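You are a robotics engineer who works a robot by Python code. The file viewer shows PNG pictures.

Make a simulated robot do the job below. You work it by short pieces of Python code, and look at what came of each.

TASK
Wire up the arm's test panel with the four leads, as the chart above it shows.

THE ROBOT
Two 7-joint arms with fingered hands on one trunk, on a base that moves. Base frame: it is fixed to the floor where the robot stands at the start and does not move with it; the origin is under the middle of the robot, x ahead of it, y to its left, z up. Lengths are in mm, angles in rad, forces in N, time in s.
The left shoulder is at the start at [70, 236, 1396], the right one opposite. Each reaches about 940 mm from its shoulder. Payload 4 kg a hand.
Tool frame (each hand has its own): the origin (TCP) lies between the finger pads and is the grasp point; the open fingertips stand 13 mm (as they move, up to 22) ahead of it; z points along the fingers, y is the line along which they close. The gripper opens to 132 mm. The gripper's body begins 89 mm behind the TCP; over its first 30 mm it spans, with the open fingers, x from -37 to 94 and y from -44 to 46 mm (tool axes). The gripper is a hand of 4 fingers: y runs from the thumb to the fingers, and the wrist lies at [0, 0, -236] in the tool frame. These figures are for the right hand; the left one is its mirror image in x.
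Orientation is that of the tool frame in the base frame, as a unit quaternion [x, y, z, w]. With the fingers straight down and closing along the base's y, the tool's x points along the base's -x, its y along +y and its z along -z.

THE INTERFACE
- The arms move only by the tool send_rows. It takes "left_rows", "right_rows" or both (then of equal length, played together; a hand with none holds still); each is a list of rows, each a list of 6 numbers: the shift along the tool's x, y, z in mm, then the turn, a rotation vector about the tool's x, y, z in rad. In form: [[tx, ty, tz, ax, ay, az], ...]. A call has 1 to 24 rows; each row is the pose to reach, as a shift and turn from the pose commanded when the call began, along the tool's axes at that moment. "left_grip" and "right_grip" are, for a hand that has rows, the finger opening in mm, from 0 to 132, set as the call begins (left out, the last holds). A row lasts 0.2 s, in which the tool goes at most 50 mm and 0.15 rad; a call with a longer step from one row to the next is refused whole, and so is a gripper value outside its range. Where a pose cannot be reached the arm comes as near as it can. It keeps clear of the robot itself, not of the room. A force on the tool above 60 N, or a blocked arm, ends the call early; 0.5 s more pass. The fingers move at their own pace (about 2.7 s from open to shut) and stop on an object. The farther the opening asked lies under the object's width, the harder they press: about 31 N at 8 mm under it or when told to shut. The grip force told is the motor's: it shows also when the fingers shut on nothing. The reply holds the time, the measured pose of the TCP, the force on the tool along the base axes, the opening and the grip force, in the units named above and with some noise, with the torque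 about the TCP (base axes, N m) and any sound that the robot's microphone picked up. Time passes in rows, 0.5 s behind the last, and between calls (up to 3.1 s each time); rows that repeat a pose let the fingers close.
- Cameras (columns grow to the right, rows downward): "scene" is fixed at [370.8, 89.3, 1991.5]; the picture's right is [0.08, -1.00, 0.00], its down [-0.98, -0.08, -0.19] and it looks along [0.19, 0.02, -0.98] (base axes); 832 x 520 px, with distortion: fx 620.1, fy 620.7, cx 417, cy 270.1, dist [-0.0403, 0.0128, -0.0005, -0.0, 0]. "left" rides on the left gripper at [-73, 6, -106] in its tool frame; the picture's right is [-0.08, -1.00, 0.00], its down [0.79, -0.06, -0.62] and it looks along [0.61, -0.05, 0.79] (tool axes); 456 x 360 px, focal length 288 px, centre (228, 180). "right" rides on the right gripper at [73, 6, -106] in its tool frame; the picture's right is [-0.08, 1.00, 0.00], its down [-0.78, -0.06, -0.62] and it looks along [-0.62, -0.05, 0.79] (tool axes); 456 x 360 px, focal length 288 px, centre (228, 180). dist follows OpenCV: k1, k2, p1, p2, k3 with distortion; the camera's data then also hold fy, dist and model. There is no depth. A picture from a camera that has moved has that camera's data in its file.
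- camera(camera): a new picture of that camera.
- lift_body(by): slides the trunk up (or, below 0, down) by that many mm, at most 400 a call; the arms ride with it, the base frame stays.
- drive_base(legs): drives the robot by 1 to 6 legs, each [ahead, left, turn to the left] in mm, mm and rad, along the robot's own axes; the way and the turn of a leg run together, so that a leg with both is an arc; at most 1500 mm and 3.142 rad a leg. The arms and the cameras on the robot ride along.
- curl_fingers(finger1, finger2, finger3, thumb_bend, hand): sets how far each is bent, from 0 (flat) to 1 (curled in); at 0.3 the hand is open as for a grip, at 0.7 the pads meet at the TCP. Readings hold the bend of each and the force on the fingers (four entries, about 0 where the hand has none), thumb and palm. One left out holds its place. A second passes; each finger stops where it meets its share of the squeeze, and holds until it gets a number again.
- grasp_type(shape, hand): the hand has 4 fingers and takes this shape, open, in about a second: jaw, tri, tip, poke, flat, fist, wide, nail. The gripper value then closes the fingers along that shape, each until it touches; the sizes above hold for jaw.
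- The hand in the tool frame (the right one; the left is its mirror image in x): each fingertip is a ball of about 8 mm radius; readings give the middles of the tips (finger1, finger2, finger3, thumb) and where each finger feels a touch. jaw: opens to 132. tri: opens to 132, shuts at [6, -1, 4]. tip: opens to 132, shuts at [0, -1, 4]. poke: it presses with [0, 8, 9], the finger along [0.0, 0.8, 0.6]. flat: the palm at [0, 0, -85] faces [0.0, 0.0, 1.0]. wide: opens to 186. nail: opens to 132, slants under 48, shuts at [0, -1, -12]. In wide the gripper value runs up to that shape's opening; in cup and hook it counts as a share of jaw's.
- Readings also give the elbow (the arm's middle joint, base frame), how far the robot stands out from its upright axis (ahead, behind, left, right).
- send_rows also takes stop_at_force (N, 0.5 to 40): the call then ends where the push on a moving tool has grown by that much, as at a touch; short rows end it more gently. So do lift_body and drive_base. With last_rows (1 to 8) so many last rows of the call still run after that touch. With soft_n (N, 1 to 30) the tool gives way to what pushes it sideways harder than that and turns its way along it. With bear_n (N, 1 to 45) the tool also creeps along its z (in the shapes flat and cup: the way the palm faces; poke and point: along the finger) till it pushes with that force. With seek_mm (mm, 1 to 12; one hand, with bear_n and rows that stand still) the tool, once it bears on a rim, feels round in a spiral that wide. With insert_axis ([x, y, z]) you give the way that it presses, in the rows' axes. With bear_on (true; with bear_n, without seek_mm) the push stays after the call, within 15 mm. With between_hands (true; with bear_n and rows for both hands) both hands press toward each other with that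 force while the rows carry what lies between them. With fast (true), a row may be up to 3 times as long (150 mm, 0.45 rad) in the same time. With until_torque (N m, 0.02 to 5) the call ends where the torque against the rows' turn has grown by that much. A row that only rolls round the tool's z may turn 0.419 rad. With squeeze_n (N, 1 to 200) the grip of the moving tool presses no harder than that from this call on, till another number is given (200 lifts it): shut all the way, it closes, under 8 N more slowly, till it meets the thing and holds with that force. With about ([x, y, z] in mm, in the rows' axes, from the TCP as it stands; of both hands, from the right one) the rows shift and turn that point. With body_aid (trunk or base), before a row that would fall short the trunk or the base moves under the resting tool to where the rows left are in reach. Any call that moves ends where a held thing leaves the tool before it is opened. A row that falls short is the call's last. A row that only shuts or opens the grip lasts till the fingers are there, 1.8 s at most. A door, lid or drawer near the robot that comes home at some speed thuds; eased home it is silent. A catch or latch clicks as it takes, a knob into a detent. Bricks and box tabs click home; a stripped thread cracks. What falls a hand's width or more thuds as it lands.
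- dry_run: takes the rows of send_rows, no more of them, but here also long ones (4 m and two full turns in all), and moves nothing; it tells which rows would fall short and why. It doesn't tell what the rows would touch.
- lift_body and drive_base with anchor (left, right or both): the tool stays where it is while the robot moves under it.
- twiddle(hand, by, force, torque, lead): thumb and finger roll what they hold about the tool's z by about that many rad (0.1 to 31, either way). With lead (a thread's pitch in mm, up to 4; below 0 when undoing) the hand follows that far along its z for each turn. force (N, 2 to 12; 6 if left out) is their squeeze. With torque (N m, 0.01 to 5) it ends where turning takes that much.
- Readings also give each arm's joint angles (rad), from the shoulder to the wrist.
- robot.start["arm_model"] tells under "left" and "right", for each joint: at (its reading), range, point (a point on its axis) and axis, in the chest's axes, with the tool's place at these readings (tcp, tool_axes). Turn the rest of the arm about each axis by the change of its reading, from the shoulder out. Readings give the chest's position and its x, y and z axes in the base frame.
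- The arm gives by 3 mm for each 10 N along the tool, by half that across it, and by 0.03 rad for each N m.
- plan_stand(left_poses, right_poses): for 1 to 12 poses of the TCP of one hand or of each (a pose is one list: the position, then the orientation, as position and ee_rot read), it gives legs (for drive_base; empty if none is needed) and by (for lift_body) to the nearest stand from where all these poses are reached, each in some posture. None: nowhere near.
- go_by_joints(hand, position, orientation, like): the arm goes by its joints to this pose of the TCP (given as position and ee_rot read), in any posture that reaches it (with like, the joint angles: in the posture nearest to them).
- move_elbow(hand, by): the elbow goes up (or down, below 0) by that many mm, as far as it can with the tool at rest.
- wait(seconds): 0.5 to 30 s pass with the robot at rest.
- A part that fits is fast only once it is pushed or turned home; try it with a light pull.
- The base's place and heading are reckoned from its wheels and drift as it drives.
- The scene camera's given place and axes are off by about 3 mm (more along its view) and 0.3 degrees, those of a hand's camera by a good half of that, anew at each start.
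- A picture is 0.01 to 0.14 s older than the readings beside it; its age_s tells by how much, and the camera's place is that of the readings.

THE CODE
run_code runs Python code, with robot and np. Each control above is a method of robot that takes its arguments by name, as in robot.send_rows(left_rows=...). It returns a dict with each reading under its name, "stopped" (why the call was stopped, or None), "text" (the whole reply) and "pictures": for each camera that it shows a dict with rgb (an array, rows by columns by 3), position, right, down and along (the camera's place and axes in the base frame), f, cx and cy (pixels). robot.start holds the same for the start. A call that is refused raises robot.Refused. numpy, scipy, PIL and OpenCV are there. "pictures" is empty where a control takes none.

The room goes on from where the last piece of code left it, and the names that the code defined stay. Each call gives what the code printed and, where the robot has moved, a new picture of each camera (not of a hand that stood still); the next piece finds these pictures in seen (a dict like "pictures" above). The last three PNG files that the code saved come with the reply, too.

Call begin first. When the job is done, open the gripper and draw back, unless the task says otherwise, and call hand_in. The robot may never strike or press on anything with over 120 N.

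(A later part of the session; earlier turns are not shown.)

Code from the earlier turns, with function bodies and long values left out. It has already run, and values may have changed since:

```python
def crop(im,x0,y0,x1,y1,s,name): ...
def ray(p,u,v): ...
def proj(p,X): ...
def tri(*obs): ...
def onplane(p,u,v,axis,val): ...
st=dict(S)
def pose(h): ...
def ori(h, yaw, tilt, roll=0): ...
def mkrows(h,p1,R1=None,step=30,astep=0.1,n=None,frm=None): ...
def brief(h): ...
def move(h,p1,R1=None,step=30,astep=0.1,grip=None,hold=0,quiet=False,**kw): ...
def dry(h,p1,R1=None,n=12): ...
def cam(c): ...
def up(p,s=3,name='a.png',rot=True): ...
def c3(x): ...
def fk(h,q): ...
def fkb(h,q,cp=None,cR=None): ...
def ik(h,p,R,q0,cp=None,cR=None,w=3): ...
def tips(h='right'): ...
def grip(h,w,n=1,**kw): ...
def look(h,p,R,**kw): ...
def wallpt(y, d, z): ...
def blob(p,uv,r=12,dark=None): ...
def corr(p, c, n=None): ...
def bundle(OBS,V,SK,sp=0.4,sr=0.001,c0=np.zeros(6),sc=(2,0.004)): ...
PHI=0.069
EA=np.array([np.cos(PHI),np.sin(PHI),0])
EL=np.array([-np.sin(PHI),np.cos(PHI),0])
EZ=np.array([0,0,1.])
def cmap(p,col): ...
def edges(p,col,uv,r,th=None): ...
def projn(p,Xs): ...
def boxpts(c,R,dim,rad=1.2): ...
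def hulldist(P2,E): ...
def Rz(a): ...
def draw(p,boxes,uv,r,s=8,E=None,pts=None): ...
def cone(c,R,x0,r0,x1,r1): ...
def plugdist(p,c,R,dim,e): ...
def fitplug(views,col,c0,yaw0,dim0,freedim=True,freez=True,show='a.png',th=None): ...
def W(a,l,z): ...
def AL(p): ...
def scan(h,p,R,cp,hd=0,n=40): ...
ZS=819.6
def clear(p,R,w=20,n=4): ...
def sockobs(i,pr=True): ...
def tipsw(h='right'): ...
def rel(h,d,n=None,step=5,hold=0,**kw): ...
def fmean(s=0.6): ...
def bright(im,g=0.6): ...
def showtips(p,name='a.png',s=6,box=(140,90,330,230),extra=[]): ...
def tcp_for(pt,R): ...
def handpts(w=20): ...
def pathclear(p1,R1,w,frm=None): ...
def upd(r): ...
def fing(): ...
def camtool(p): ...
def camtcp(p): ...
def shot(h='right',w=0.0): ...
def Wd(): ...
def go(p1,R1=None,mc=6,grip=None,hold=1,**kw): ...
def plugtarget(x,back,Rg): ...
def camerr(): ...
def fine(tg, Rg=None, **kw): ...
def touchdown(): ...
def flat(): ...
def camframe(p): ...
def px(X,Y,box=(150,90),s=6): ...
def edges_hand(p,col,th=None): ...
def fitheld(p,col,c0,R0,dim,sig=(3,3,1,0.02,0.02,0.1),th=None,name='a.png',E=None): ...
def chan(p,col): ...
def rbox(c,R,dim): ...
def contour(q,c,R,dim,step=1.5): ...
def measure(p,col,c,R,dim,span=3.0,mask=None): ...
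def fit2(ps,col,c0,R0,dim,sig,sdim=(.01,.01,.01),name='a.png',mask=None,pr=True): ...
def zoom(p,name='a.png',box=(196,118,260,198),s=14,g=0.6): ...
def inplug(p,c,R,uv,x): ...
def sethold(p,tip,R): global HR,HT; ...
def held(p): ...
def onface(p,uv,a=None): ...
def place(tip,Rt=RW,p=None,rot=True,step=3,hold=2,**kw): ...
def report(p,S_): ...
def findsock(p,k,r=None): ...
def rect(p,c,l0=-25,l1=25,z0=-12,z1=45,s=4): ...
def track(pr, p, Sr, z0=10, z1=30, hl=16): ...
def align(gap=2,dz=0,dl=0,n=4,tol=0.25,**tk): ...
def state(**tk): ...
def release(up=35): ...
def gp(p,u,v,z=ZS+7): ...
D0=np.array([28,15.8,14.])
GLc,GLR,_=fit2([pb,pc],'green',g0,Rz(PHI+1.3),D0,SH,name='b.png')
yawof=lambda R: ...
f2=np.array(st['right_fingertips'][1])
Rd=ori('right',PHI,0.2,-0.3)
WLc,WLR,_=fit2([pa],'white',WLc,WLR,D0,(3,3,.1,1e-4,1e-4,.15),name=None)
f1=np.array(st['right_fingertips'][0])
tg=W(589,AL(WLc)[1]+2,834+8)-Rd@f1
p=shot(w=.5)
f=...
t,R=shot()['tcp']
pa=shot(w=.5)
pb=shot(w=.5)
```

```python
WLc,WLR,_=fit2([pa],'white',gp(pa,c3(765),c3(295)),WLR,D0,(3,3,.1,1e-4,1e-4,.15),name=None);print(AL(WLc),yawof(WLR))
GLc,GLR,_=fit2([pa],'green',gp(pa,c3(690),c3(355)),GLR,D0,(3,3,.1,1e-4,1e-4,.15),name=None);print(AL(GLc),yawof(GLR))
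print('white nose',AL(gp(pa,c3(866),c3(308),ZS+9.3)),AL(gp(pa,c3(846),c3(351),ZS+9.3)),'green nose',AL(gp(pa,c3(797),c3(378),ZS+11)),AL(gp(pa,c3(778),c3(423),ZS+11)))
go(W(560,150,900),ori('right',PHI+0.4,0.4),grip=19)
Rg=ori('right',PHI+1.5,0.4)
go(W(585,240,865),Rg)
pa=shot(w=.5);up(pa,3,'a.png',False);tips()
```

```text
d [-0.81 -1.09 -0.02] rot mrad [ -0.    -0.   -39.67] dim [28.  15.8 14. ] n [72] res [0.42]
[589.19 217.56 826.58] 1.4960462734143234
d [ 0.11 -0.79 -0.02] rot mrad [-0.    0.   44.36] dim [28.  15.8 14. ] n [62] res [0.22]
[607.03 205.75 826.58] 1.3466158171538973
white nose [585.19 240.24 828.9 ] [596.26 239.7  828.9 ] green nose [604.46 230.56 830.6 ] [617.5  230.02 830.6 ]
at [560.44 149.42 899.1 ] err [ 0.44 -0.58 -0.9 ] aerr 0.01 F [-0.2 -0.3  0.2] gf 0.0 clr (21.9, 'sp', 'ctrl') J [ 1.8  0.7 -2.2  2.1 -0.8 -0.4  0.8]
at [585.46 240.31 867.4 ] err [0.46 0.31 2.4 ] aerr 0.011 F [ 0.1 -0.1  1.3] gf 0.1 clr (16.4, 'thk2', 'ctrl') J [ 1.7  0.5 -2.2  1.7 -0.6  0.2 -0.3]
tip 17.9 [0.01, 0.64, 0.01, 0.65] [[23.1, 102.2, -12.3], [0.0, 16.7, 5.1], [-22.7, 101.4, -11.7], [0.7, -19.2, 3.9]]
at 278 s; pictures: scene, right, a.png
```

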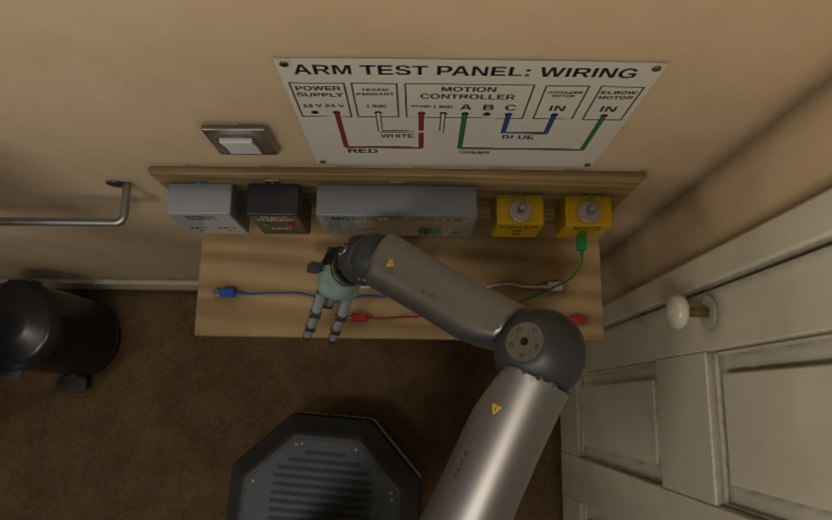

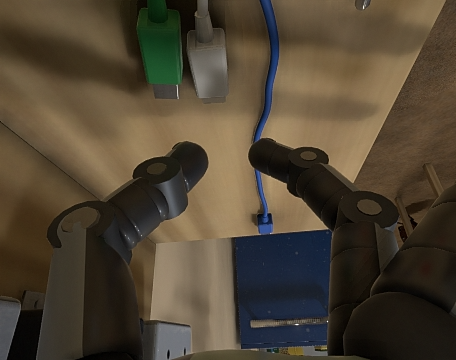

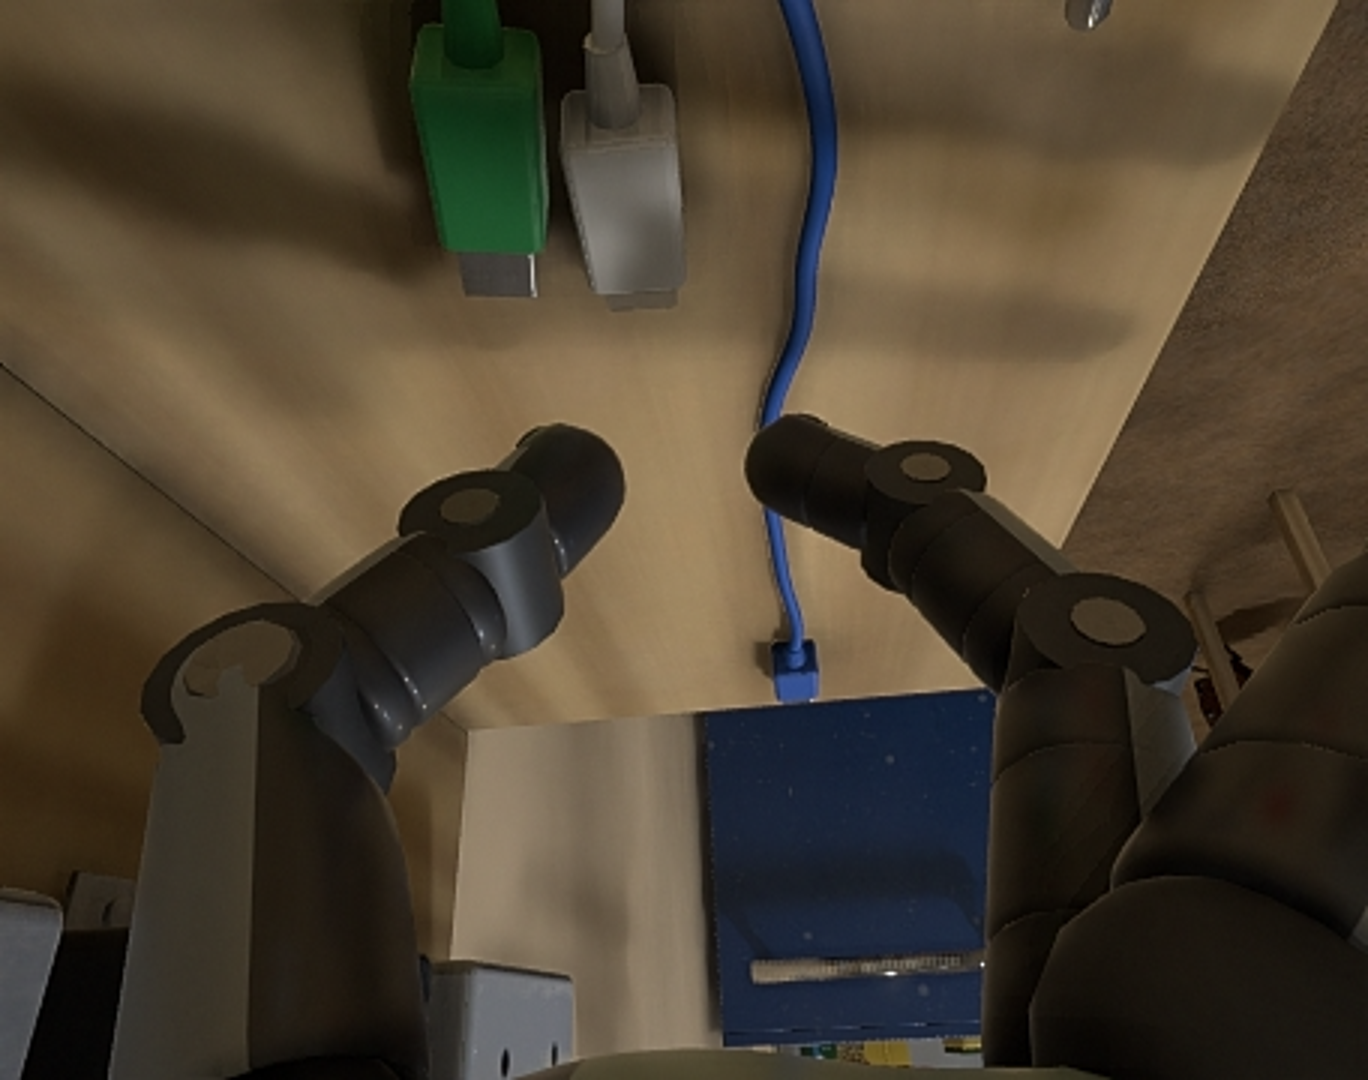

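```python
WLc,WLR,_=fit2([pa],'white',WLc,WLR,D0,(3,3,.1,1e-4,1e-4,.15),name=None);print(AL(WLc),yawof(WLR))
n=WLc+WLR@[20.5,0,0];print(AL(n))
tg=tcp_for(np.r_[n[:2],ZS+12.3],Rg)
fine(tg+4*EL+[0,0,16]);fine(tg+3*EL+[0,0,3],stop_at_force=3)
rel('right',-3*EL,step=1)
touchdown()
grip('right',0,squeeze_n=12);fing()
pa=shot();showtips(pa,'a.png',box=(150,80,310,200),s=6)
rel('right',15*EL+1.5*EZ,step=3);fing()
pa=shot();showtips(pa,'b.png',box=(150,80,310,200),s=6)
```

```text
d [ 0.67 -1.16 -0.03] rot mrad [-0.    0.   -6.18] dim [28.  15.8 14. ] n [89] res [0.32]
[590.39 218.14 826.55] 1.4898651969212588
[592.05 238.58 826.55]
  >> stopped in row 10 (right hand): the force on the tool changed by as much as was asked; the commanded pose now lies on the row's line, as far along as the tool got
w 18.9 gf 0.1 ff [0.0, 0.0, 0.0, 0.0, 1.3, 0.1] touch [None, None, None, [5.7, -22.2, 14.4]] tips [0.0, 16.7, 5.1] [0.4, -18.8, 4.1] F [0.3, 0.3, 2.2] p [590.35 237.06 836.2 ]
w 6.9 gf 0.0 ff [0.0, 0.1, 0.0, 0.0, 0.1, 0.1] touch None tips [-0.5, 2.8, 3.0] [-0.2, -9.7, 2.1] F [1.1, 1.5, 1.2] p [590.3  237.87 835.3 ]
  >> stopped in row 3 (right hand): the held thing left the tool; the commanded pose is now the measured one
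w 0.2 gf 12.4 ff [0.0, 0.0, 0.0, 0.1, 0.1, 0.0] touch None tips [0.4, 3.9, 4.1] [0.2, -7.8, 2.6] F [-1.1, 0.0, -0.1] p [589.6  239.32 835.8 ]
at 289 s; pictures: scene, right, a.png, b.png
```

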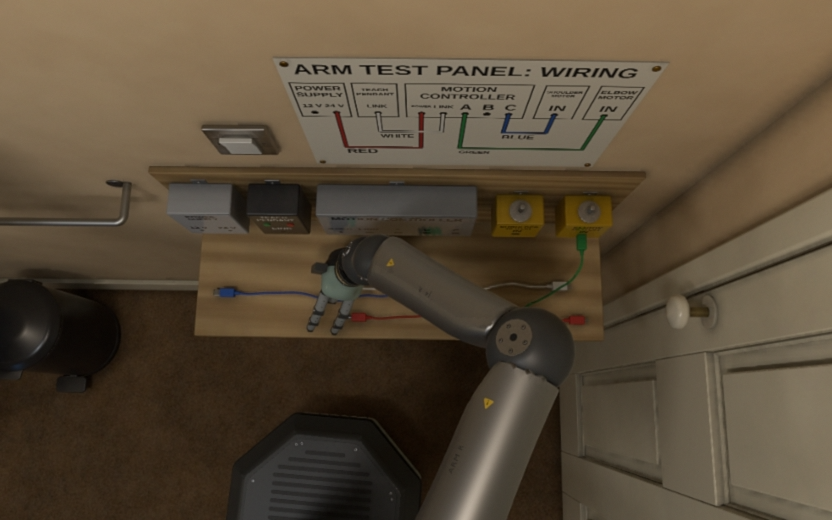

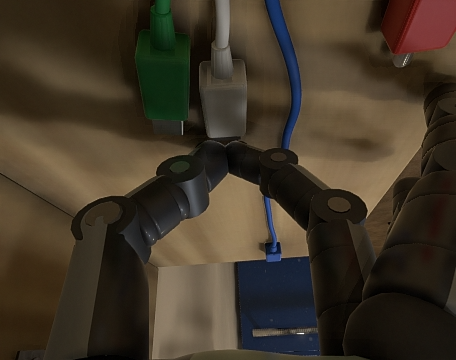

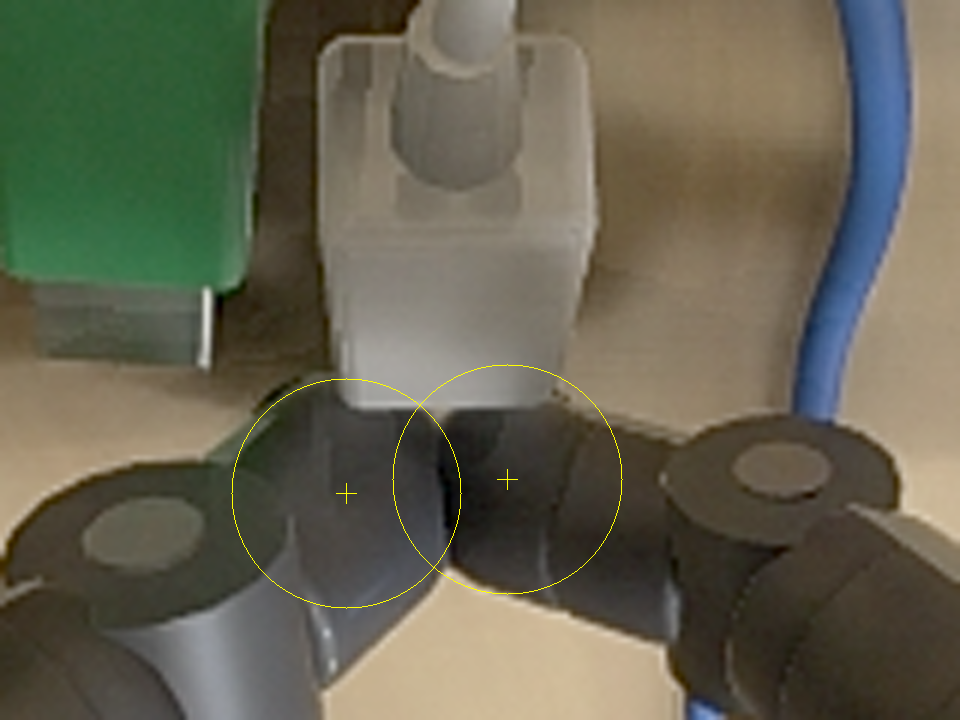

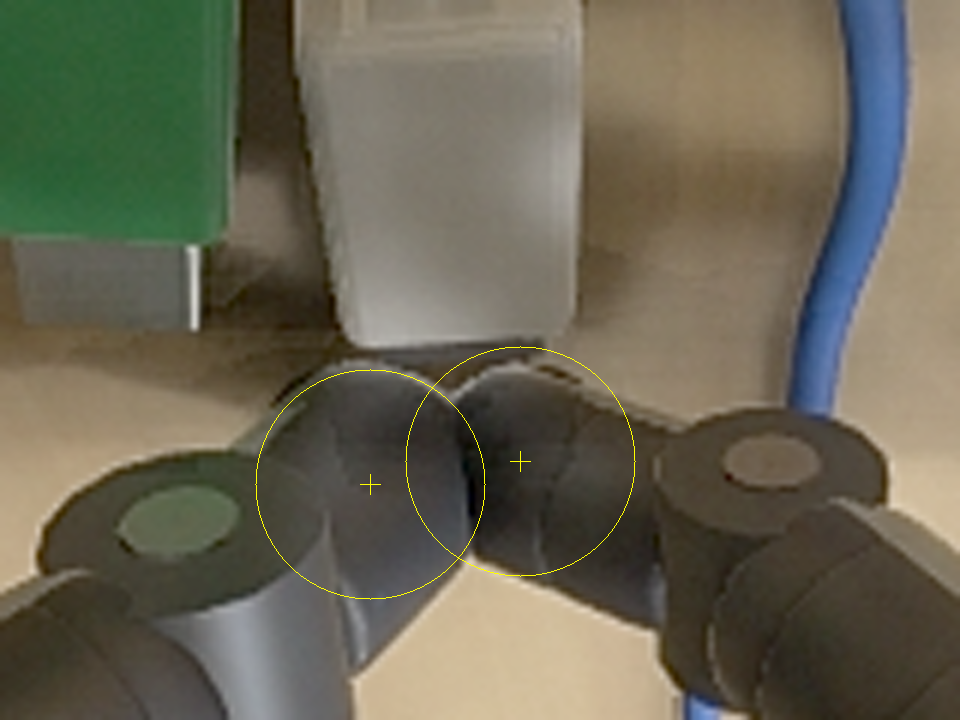

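```python
grip('right',25,squeeze_n=200);rel('right',[0,0,30]+5*EL,step=8)
Rd=ori('right',PHI,0.12,-0.17)
go(W(575,215,885),ori('right',PHI+0.7,0.3),grip=60)
go(W(598,212,868),Rd);grip('right',60);tips()
def both(p):
    global WLc,WLR,GLc,GLR
    WLc,WLR,_=fit2([p],'white',WLc,WLR,D0,(4,4,.1,1e-4,1e-4,.2),name=None,pr=False)
    GLc,GLR,_=fit2([p],'green',GLc,GLR,D0,(4,4,.1,1e-4,1e-4,.2),name=None,pr=False)
    t,R=p['tcp'];print('W',AL(WLc),round(yawof(WLR),2),'G',AL(GLc),round(yawof(GLR),2),'f2',AL(t+R@p['tips'][1]))
pa=shot(w=.5);WLc=WLc-5*EL;both(pa);up(pa,3,'a.png',False)
```

```text
at [575.82 215.41 884.4 ] err [ 0.82  0.41 -0.6 ] aerr 0.002 F [ 0.3  0.  -0.5] gf 0.1 clr (12.2, 'thk2', 'ctrl') J [ 1.7  0.5 -2.1  1.9 -0.8 -0.2  0.5]
at [598.23 211.86 869.6 ] err [ 0.23 -0.14  1.6 ] aerr 0.006 F [0.  1.2 0.6] gf 0.1 clr (28.6, 'body', 'pend') J [ 1.6  0.2 -2.   1.5 -1.3 -0.1  1.3]
tip 58.7 [0.01, 0.52, 0.01, 0.52] [[22.8, 101.5, -11.8], [0.7, 37.7, 4.9], [-23.0, 102.8, -12.5], [0.0, -39.4, 3.9]]
W [593.02 210.83 826.55] 1.47 G [607.46 205.4  826.58] 1.3 f2 [597.27 248.39 857.77]
at 297 s; pictures: scene, right, a.png
```

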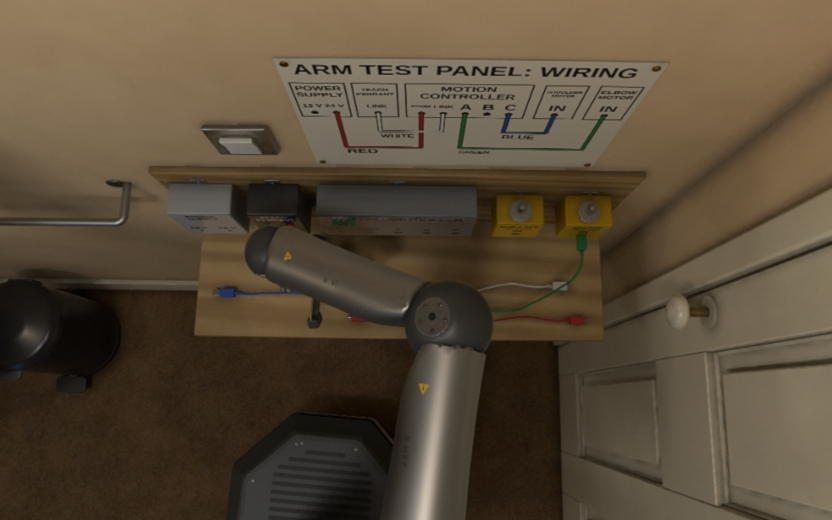

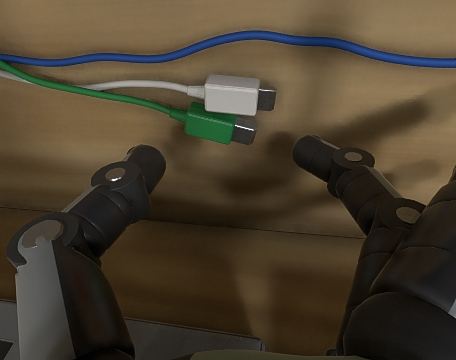

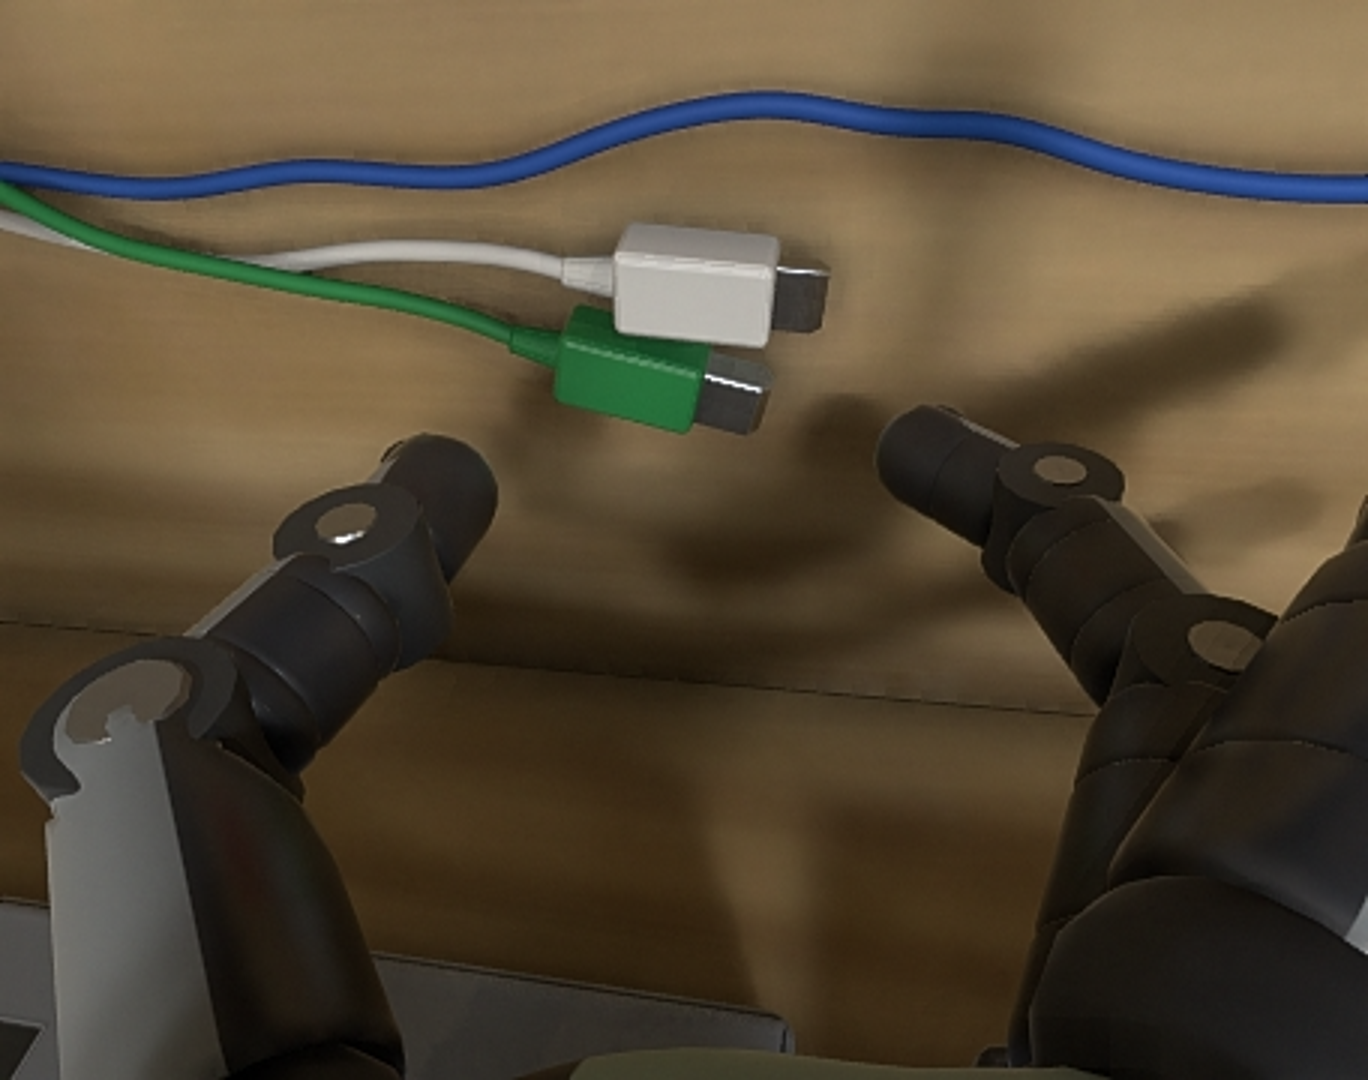

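```python
def f2to(a,l,z,**kw):
    p=shot();t,R=p['tcp'];d=W(a,l,z)-(t+R@p['tips'][1]);return rel('right',d,**kw)
print(clear(W(615,170,ZS+12.5)-Rd@np.array(st['right_fingertips'][1]),Rd,60))
f2to(613,246,ZS+20,step=5,hold=1)
f2to(613,244,ZS+12.5,step=2,hold=1,stop_at_force=3);fing()
f2to(615,222,ZS+12.5,step=2,hold=1,stop_at_force=4);fing()
pa=shot(w=.5);GLc=GLc-16*EL;both(pa);up(pa,3,'a.png',False)
```

```text
[(3.8, 'f2', 'shelf'), (6.7, 'sp', 'shelf'), (12.2, 'sp', 'shelf'), (15.1, 'f2k', 'shelf')]
w 58.7 gf 0.0 ff [0.0, 0.1, 0.1, 0.1, 0.0, 0.0] touch None tips [0.7, 37.7, 4.9] [0.0, -39.4, 3.9] F [0.2, 0.3, -0.3] p [613.21 208.22 844.  ]
w 59.1 gf 0.1 ff [0.0, 0.1, 0.0, 0.0, 0.0, 0.0] touch None tips [0.7, 37.7, 4.9] [0.0, -39.4, 3.9] F [0.5, 0.1, -0.1] p [613.21 184.96 842.4 ]
W [593.04 209.48 826.55] 1.47 G [608.73 190.57 826.58] 1.44 f2 [613.84 223.08 831.76]
at 302 s; pictures: scene, right, a.png
```

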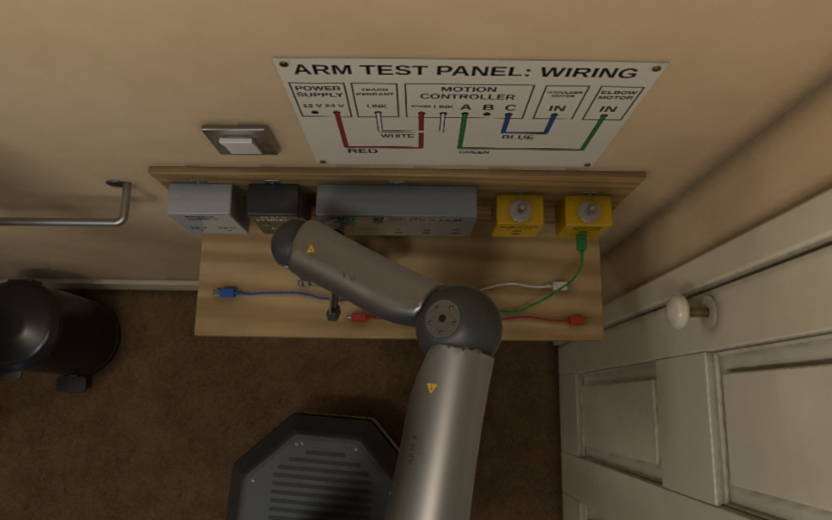

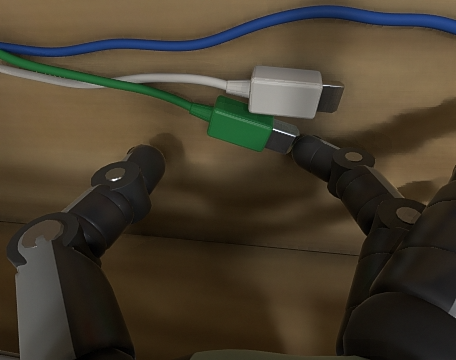

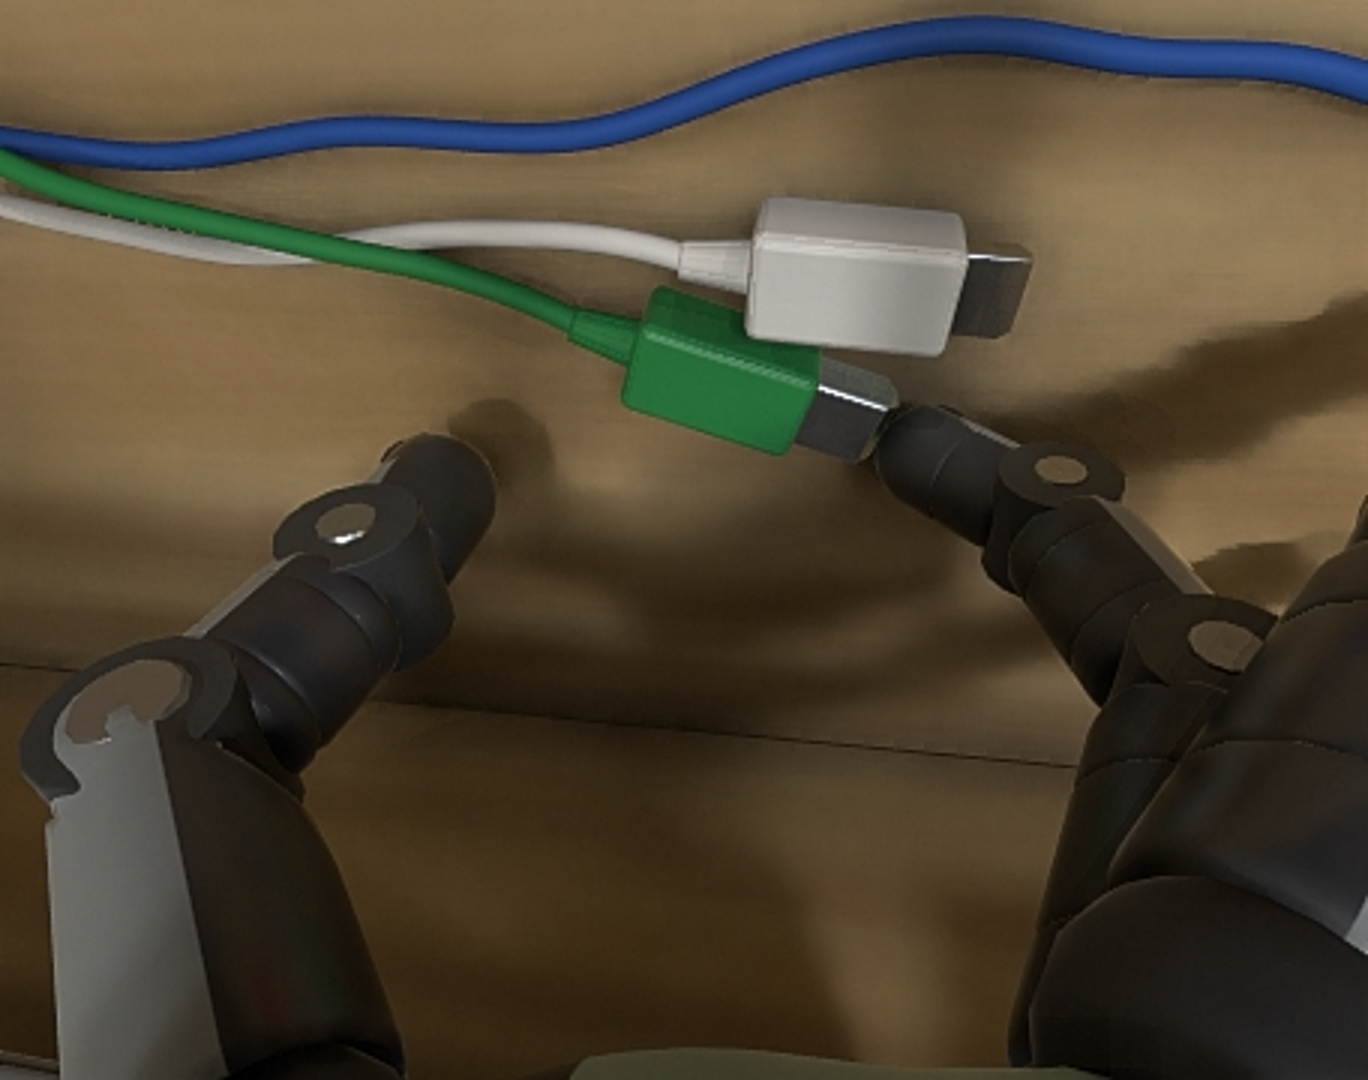

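```python
f2to(616,203,ZS+12.5,step=2,hold=1,stop_at_force=4);fing()
rel('right',6*EL,step=3);rel('right',[0,0,25],step=6)
pa=shot(w=.5);GLc=GLc-19*EL;both(pa);up(pa,3,'a.png',False)
Rg=ori('right',PHI+1.45,0.5)
go(W(575,190,880),ori('right',PHI+0.7,0.35),grip=24)
go(W(590,208,858),Rg)
pb=shot(w=.5);both(pb);up(pb,3,'b.png',False)
```

```text
w 59.4 gf 0.0 ff [0.0, 0.0, 0.0, 0.1, 0.0, 0.0] touch None tips [0.7, 37.7, 4.9] [0.0, -39.4, 3.9] F [0.2, 0.6, -0.3] p [617.68 166.91 843.8 ]
W [592.12 208.37 826.54] 1.45 G [605.11 170.74 826.58] 1.13 f2 [616.87 207.26 857.23]
at [574.57 191.44 879.8 ] err [-0.43  1.44 -0.2 ] aerr 0.008 F [-0.4 -0.5  1. ] gf 0.0 clr (17.3, 'body', 'ctrl') J [ 1.7  0.6 -2.1  1.9 -0.8 -0.2  0.5]
at [591.12 209.04 858.5 ] err [1.12 1.04 0.5 ] aerr 0.003 F [-0.3 -0.1  0.2] gf 0.1 clr (14.5, 'thk3', 'ctrl') J [ 1.6  0.6 -2.1  1.7 -0.6  0.2 -0.4]
W [593.26 210.6  826.54] 1.39 G [604.72 172.78 826.58] 1.09 f2 [572.82 213.66 853.58]
at 314 s; pictures: scene, right, a.png, b.png
```

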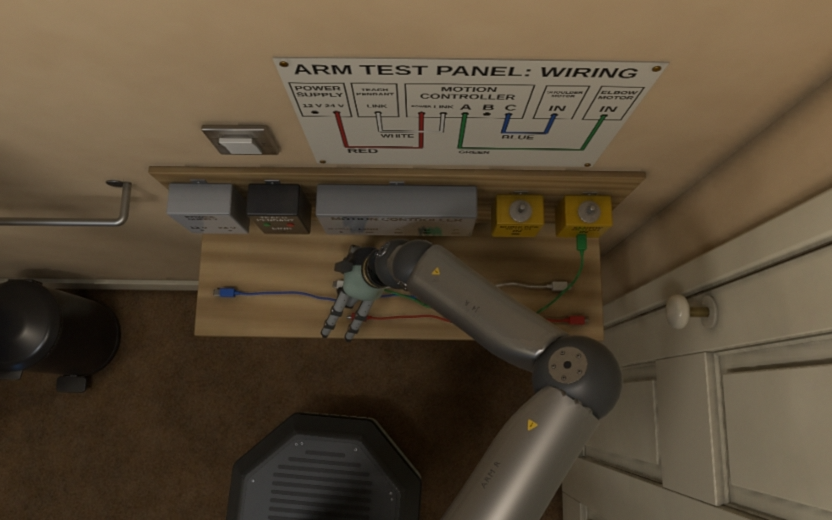

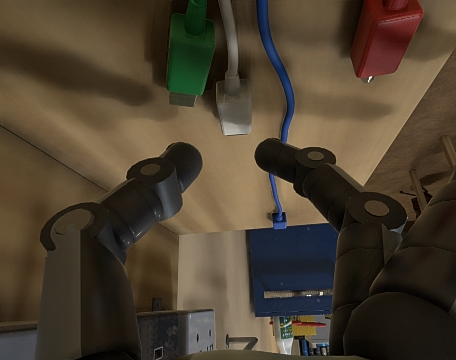

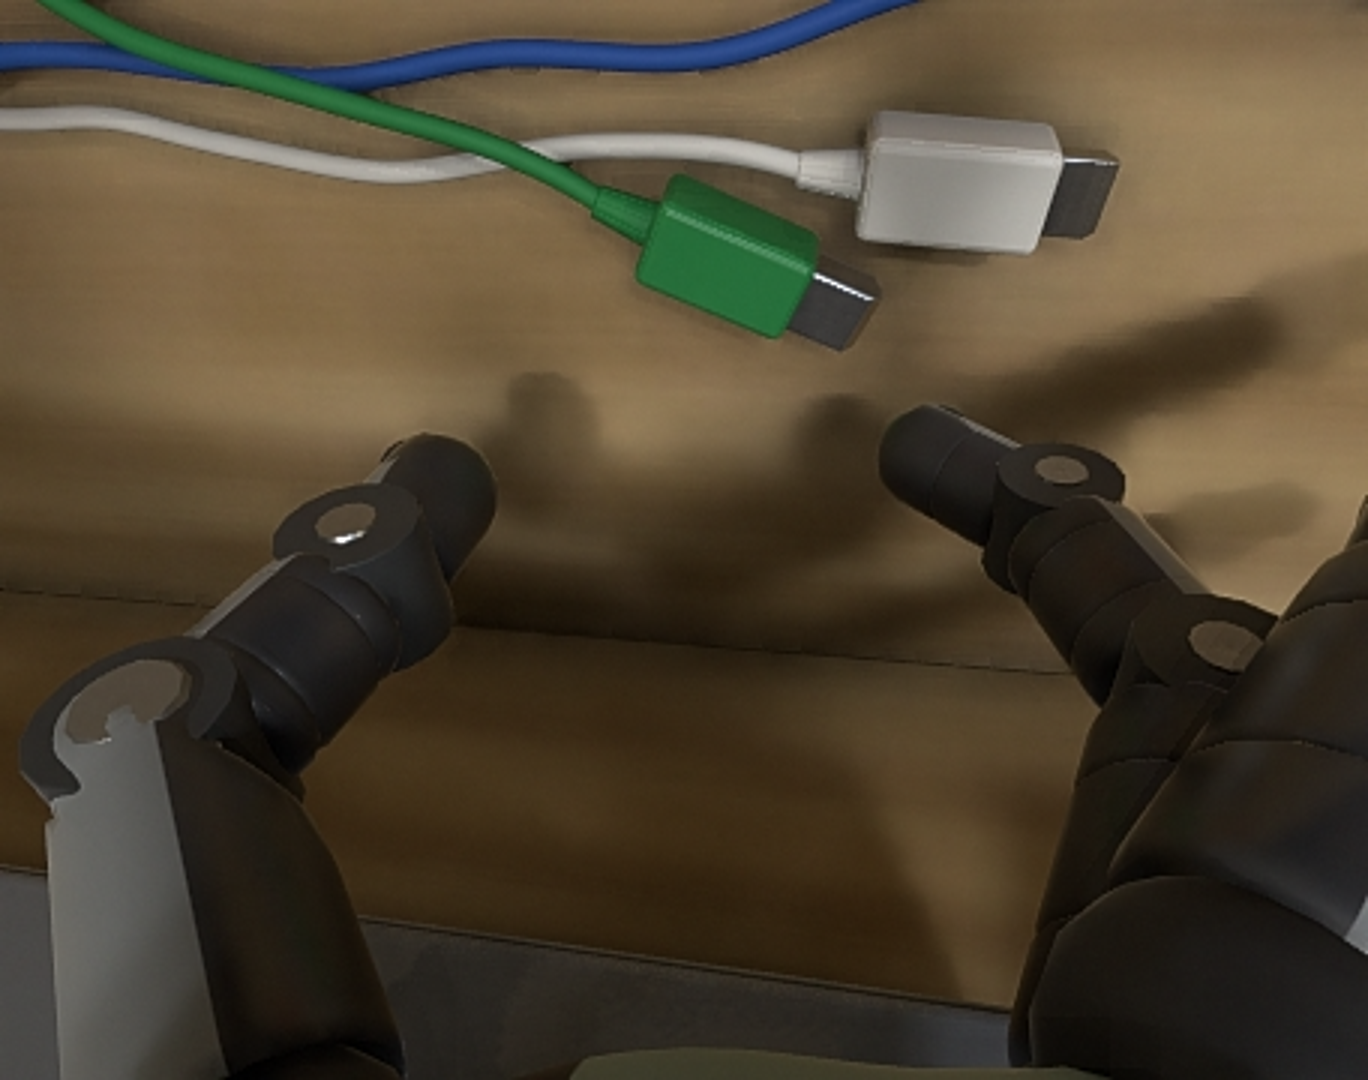

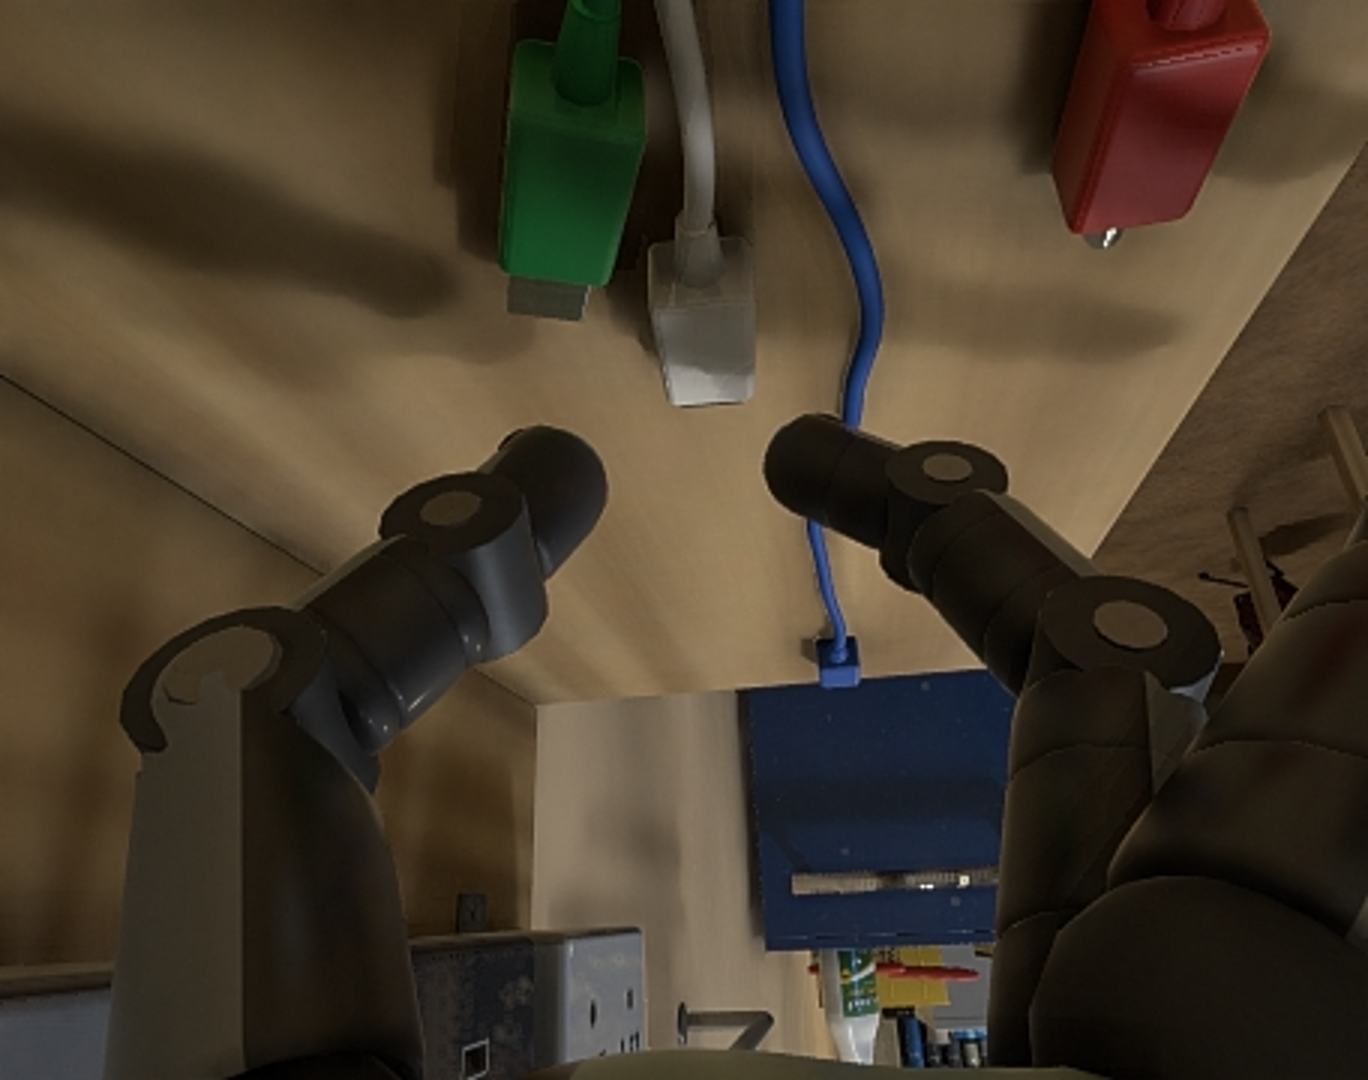

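```python
def chan(p,col):
    im=p['rgb'].astype(float);r,g,b=im[...,0],im[...,1],im[...,2]
    return {'green':g-r,'blue':b-r,'red':r-g,'white':300*(b-r)/(r+g+b+10)}[col]
def refit(p,col,c,R,name=None,dim=None):
    c=np.r_[c[:2],ZS+7.3]
    c,R,_=fit2([p],col,c,R,D0 if dim is None else dim,(4,4,.1,1e-4,1e-4,.2),name=name,pr=False);print(col,AL(c),'yaw',round(yawof(R),3));return c,R
WLc,WLR=refit(pa,'white',WLc,WLR,'a.png');WLc,WLR=refit(pb,'white',WLc,WLR,'b.png')
def ptarget(c,R,back,Rg):return tcp_for(np.r_[c[:2],ZS+12.3]-back*R[:,0],Rg)
tg=ptarget(WLc,WLR,-1,Rg)
fine(tg+[0,0,17]);fine(tg+[0,0,4],stop_at_force=3)
pb=shot(w=.5);zoom(pb,'c.png',box=(170,90,290,190),s=8)
```

```text
white [587.95 209.   826.88] yaw 1.469
white [587.73 211.28 826.92] yaw 1.477
at 318 s; pictures: scene, right, a.png, b.png, c.png
```

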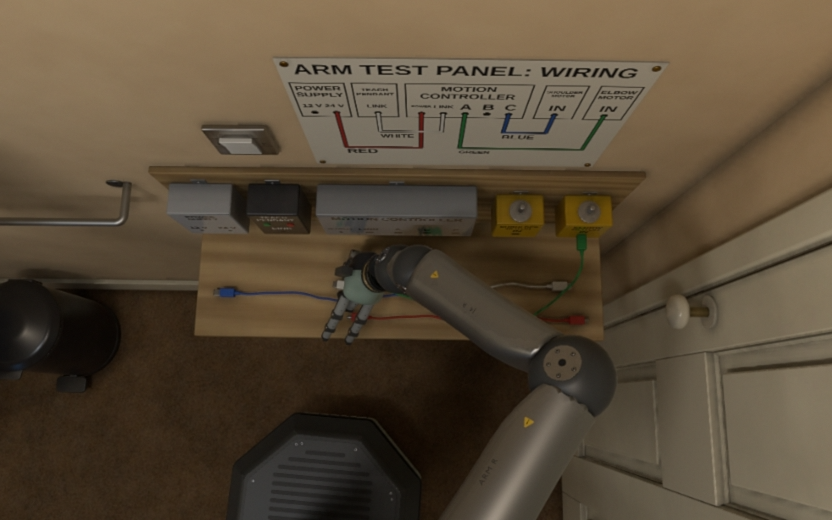

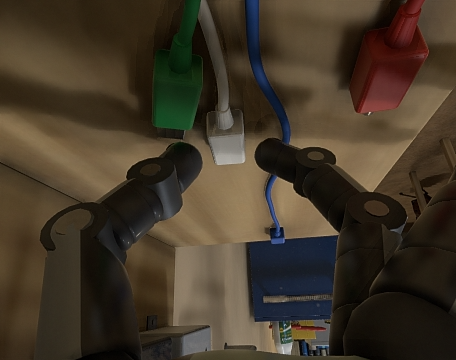

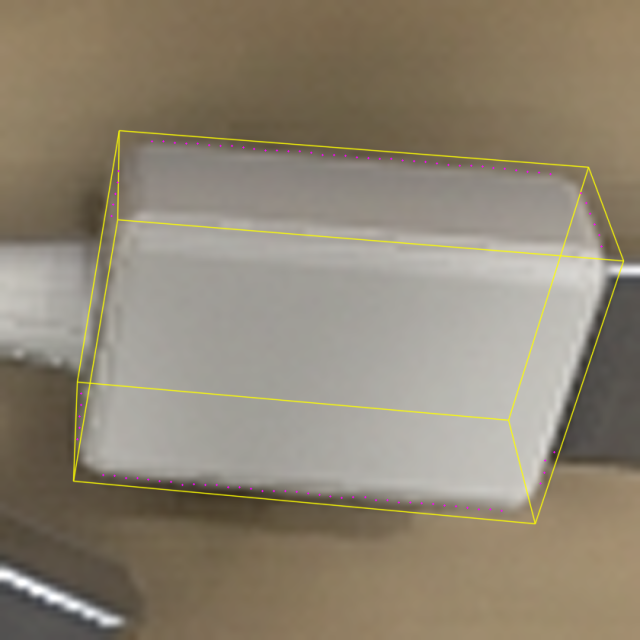

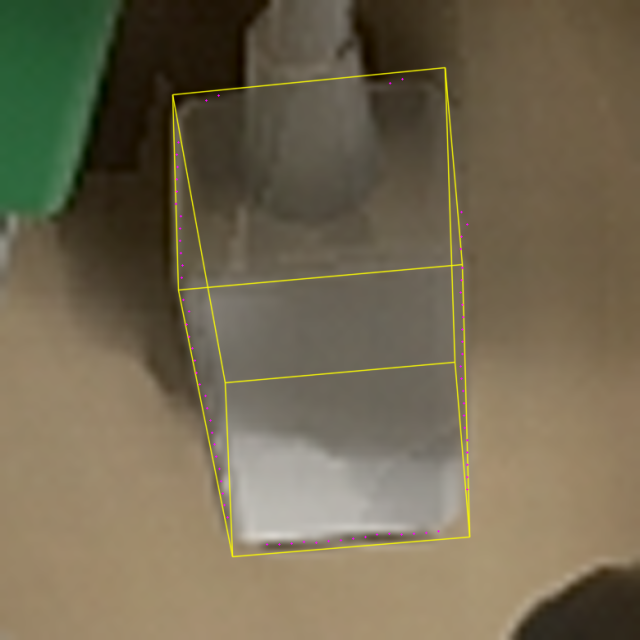

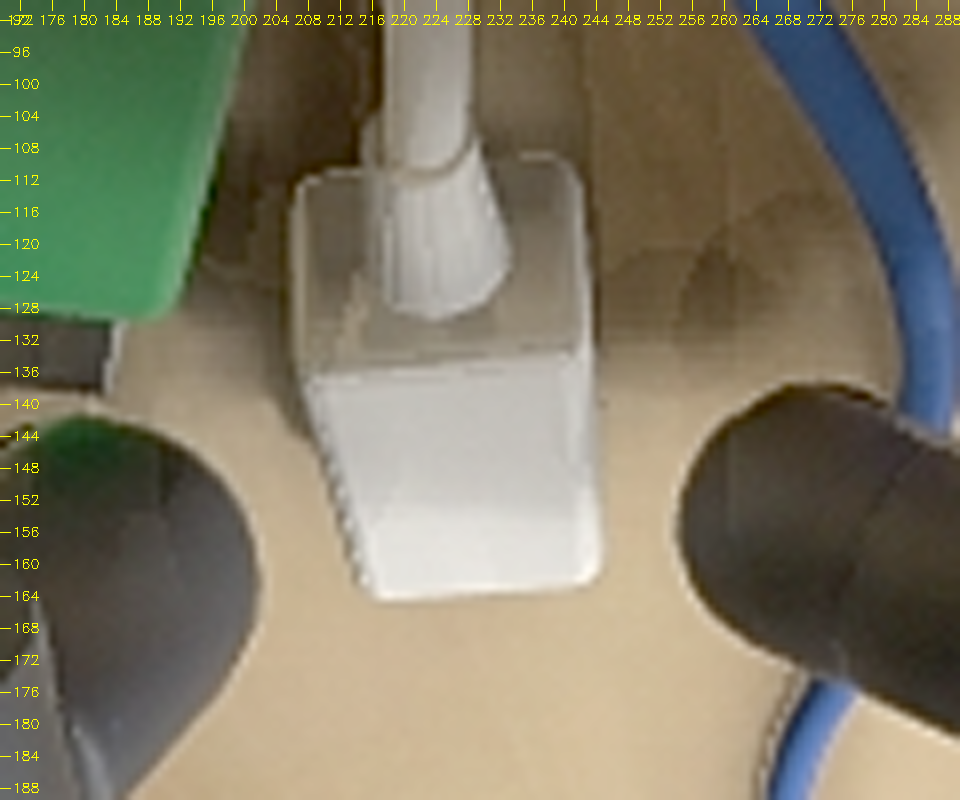

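```python
touchdown()
grip('right',0,squeeze_n=200);fing()
rel('right',[0,0,12],step=4);flat()
go(W(570,255,846),ori('right',PHI+1.5,0.5),step=8)
pb=shot(w=.5);up(pb,2,'a.png',False);ps=cam('scene');crop(ps['rgb'],250,220,620,345,4,'b.png')
```

```text
>> stopped in row 13 (right hand): the force on the tool changed by as much as was asked; the commanded pose now lies on the row's line, as far along as the tool got
w 24.8 gf 0.0 ff [0.1, 0.0, 0.0, 0.0, 2.1, 0.0] touch [None, None, None, [5.8, -24.0, 14.2]] tips [-0.3, 19.7, 5.8] [-0.1, -21.8, 3.8] F [0.4, 0.5, 3.0] p [586.56 209.86 834.8 ]
w 12.5 gf 31.0 ff [0.4, 29.2, 0.1, 0.0, 30.6, 0.1] touch [[26.9, 93.2, 2.0], [0.2, 9.1, 3.9], None, [-0.4, -8.4, 2.9]] tips [0.8, 12.5, 4.9] [0.9, -12.5, 2.8] F [1.4, -0.5, 1.6] p [587.53 209.29 835.  ]
[23.1, 103.1, -14.1] [-22.8, 103.9, -12.8]
at [570.4  257.39 846.1 ] err [0.4  2.39 0.1 ] aerr 0.013 F [-0.3  0.1 -0.4] gf 13.4 clr (22.3, 'thk3', 'ctrl') J [ 1.6  0.5 -2.1  1.7 -0.6  0.2 -0.4]
at 330 s; pictures: scene, right, a.png, b.png
```

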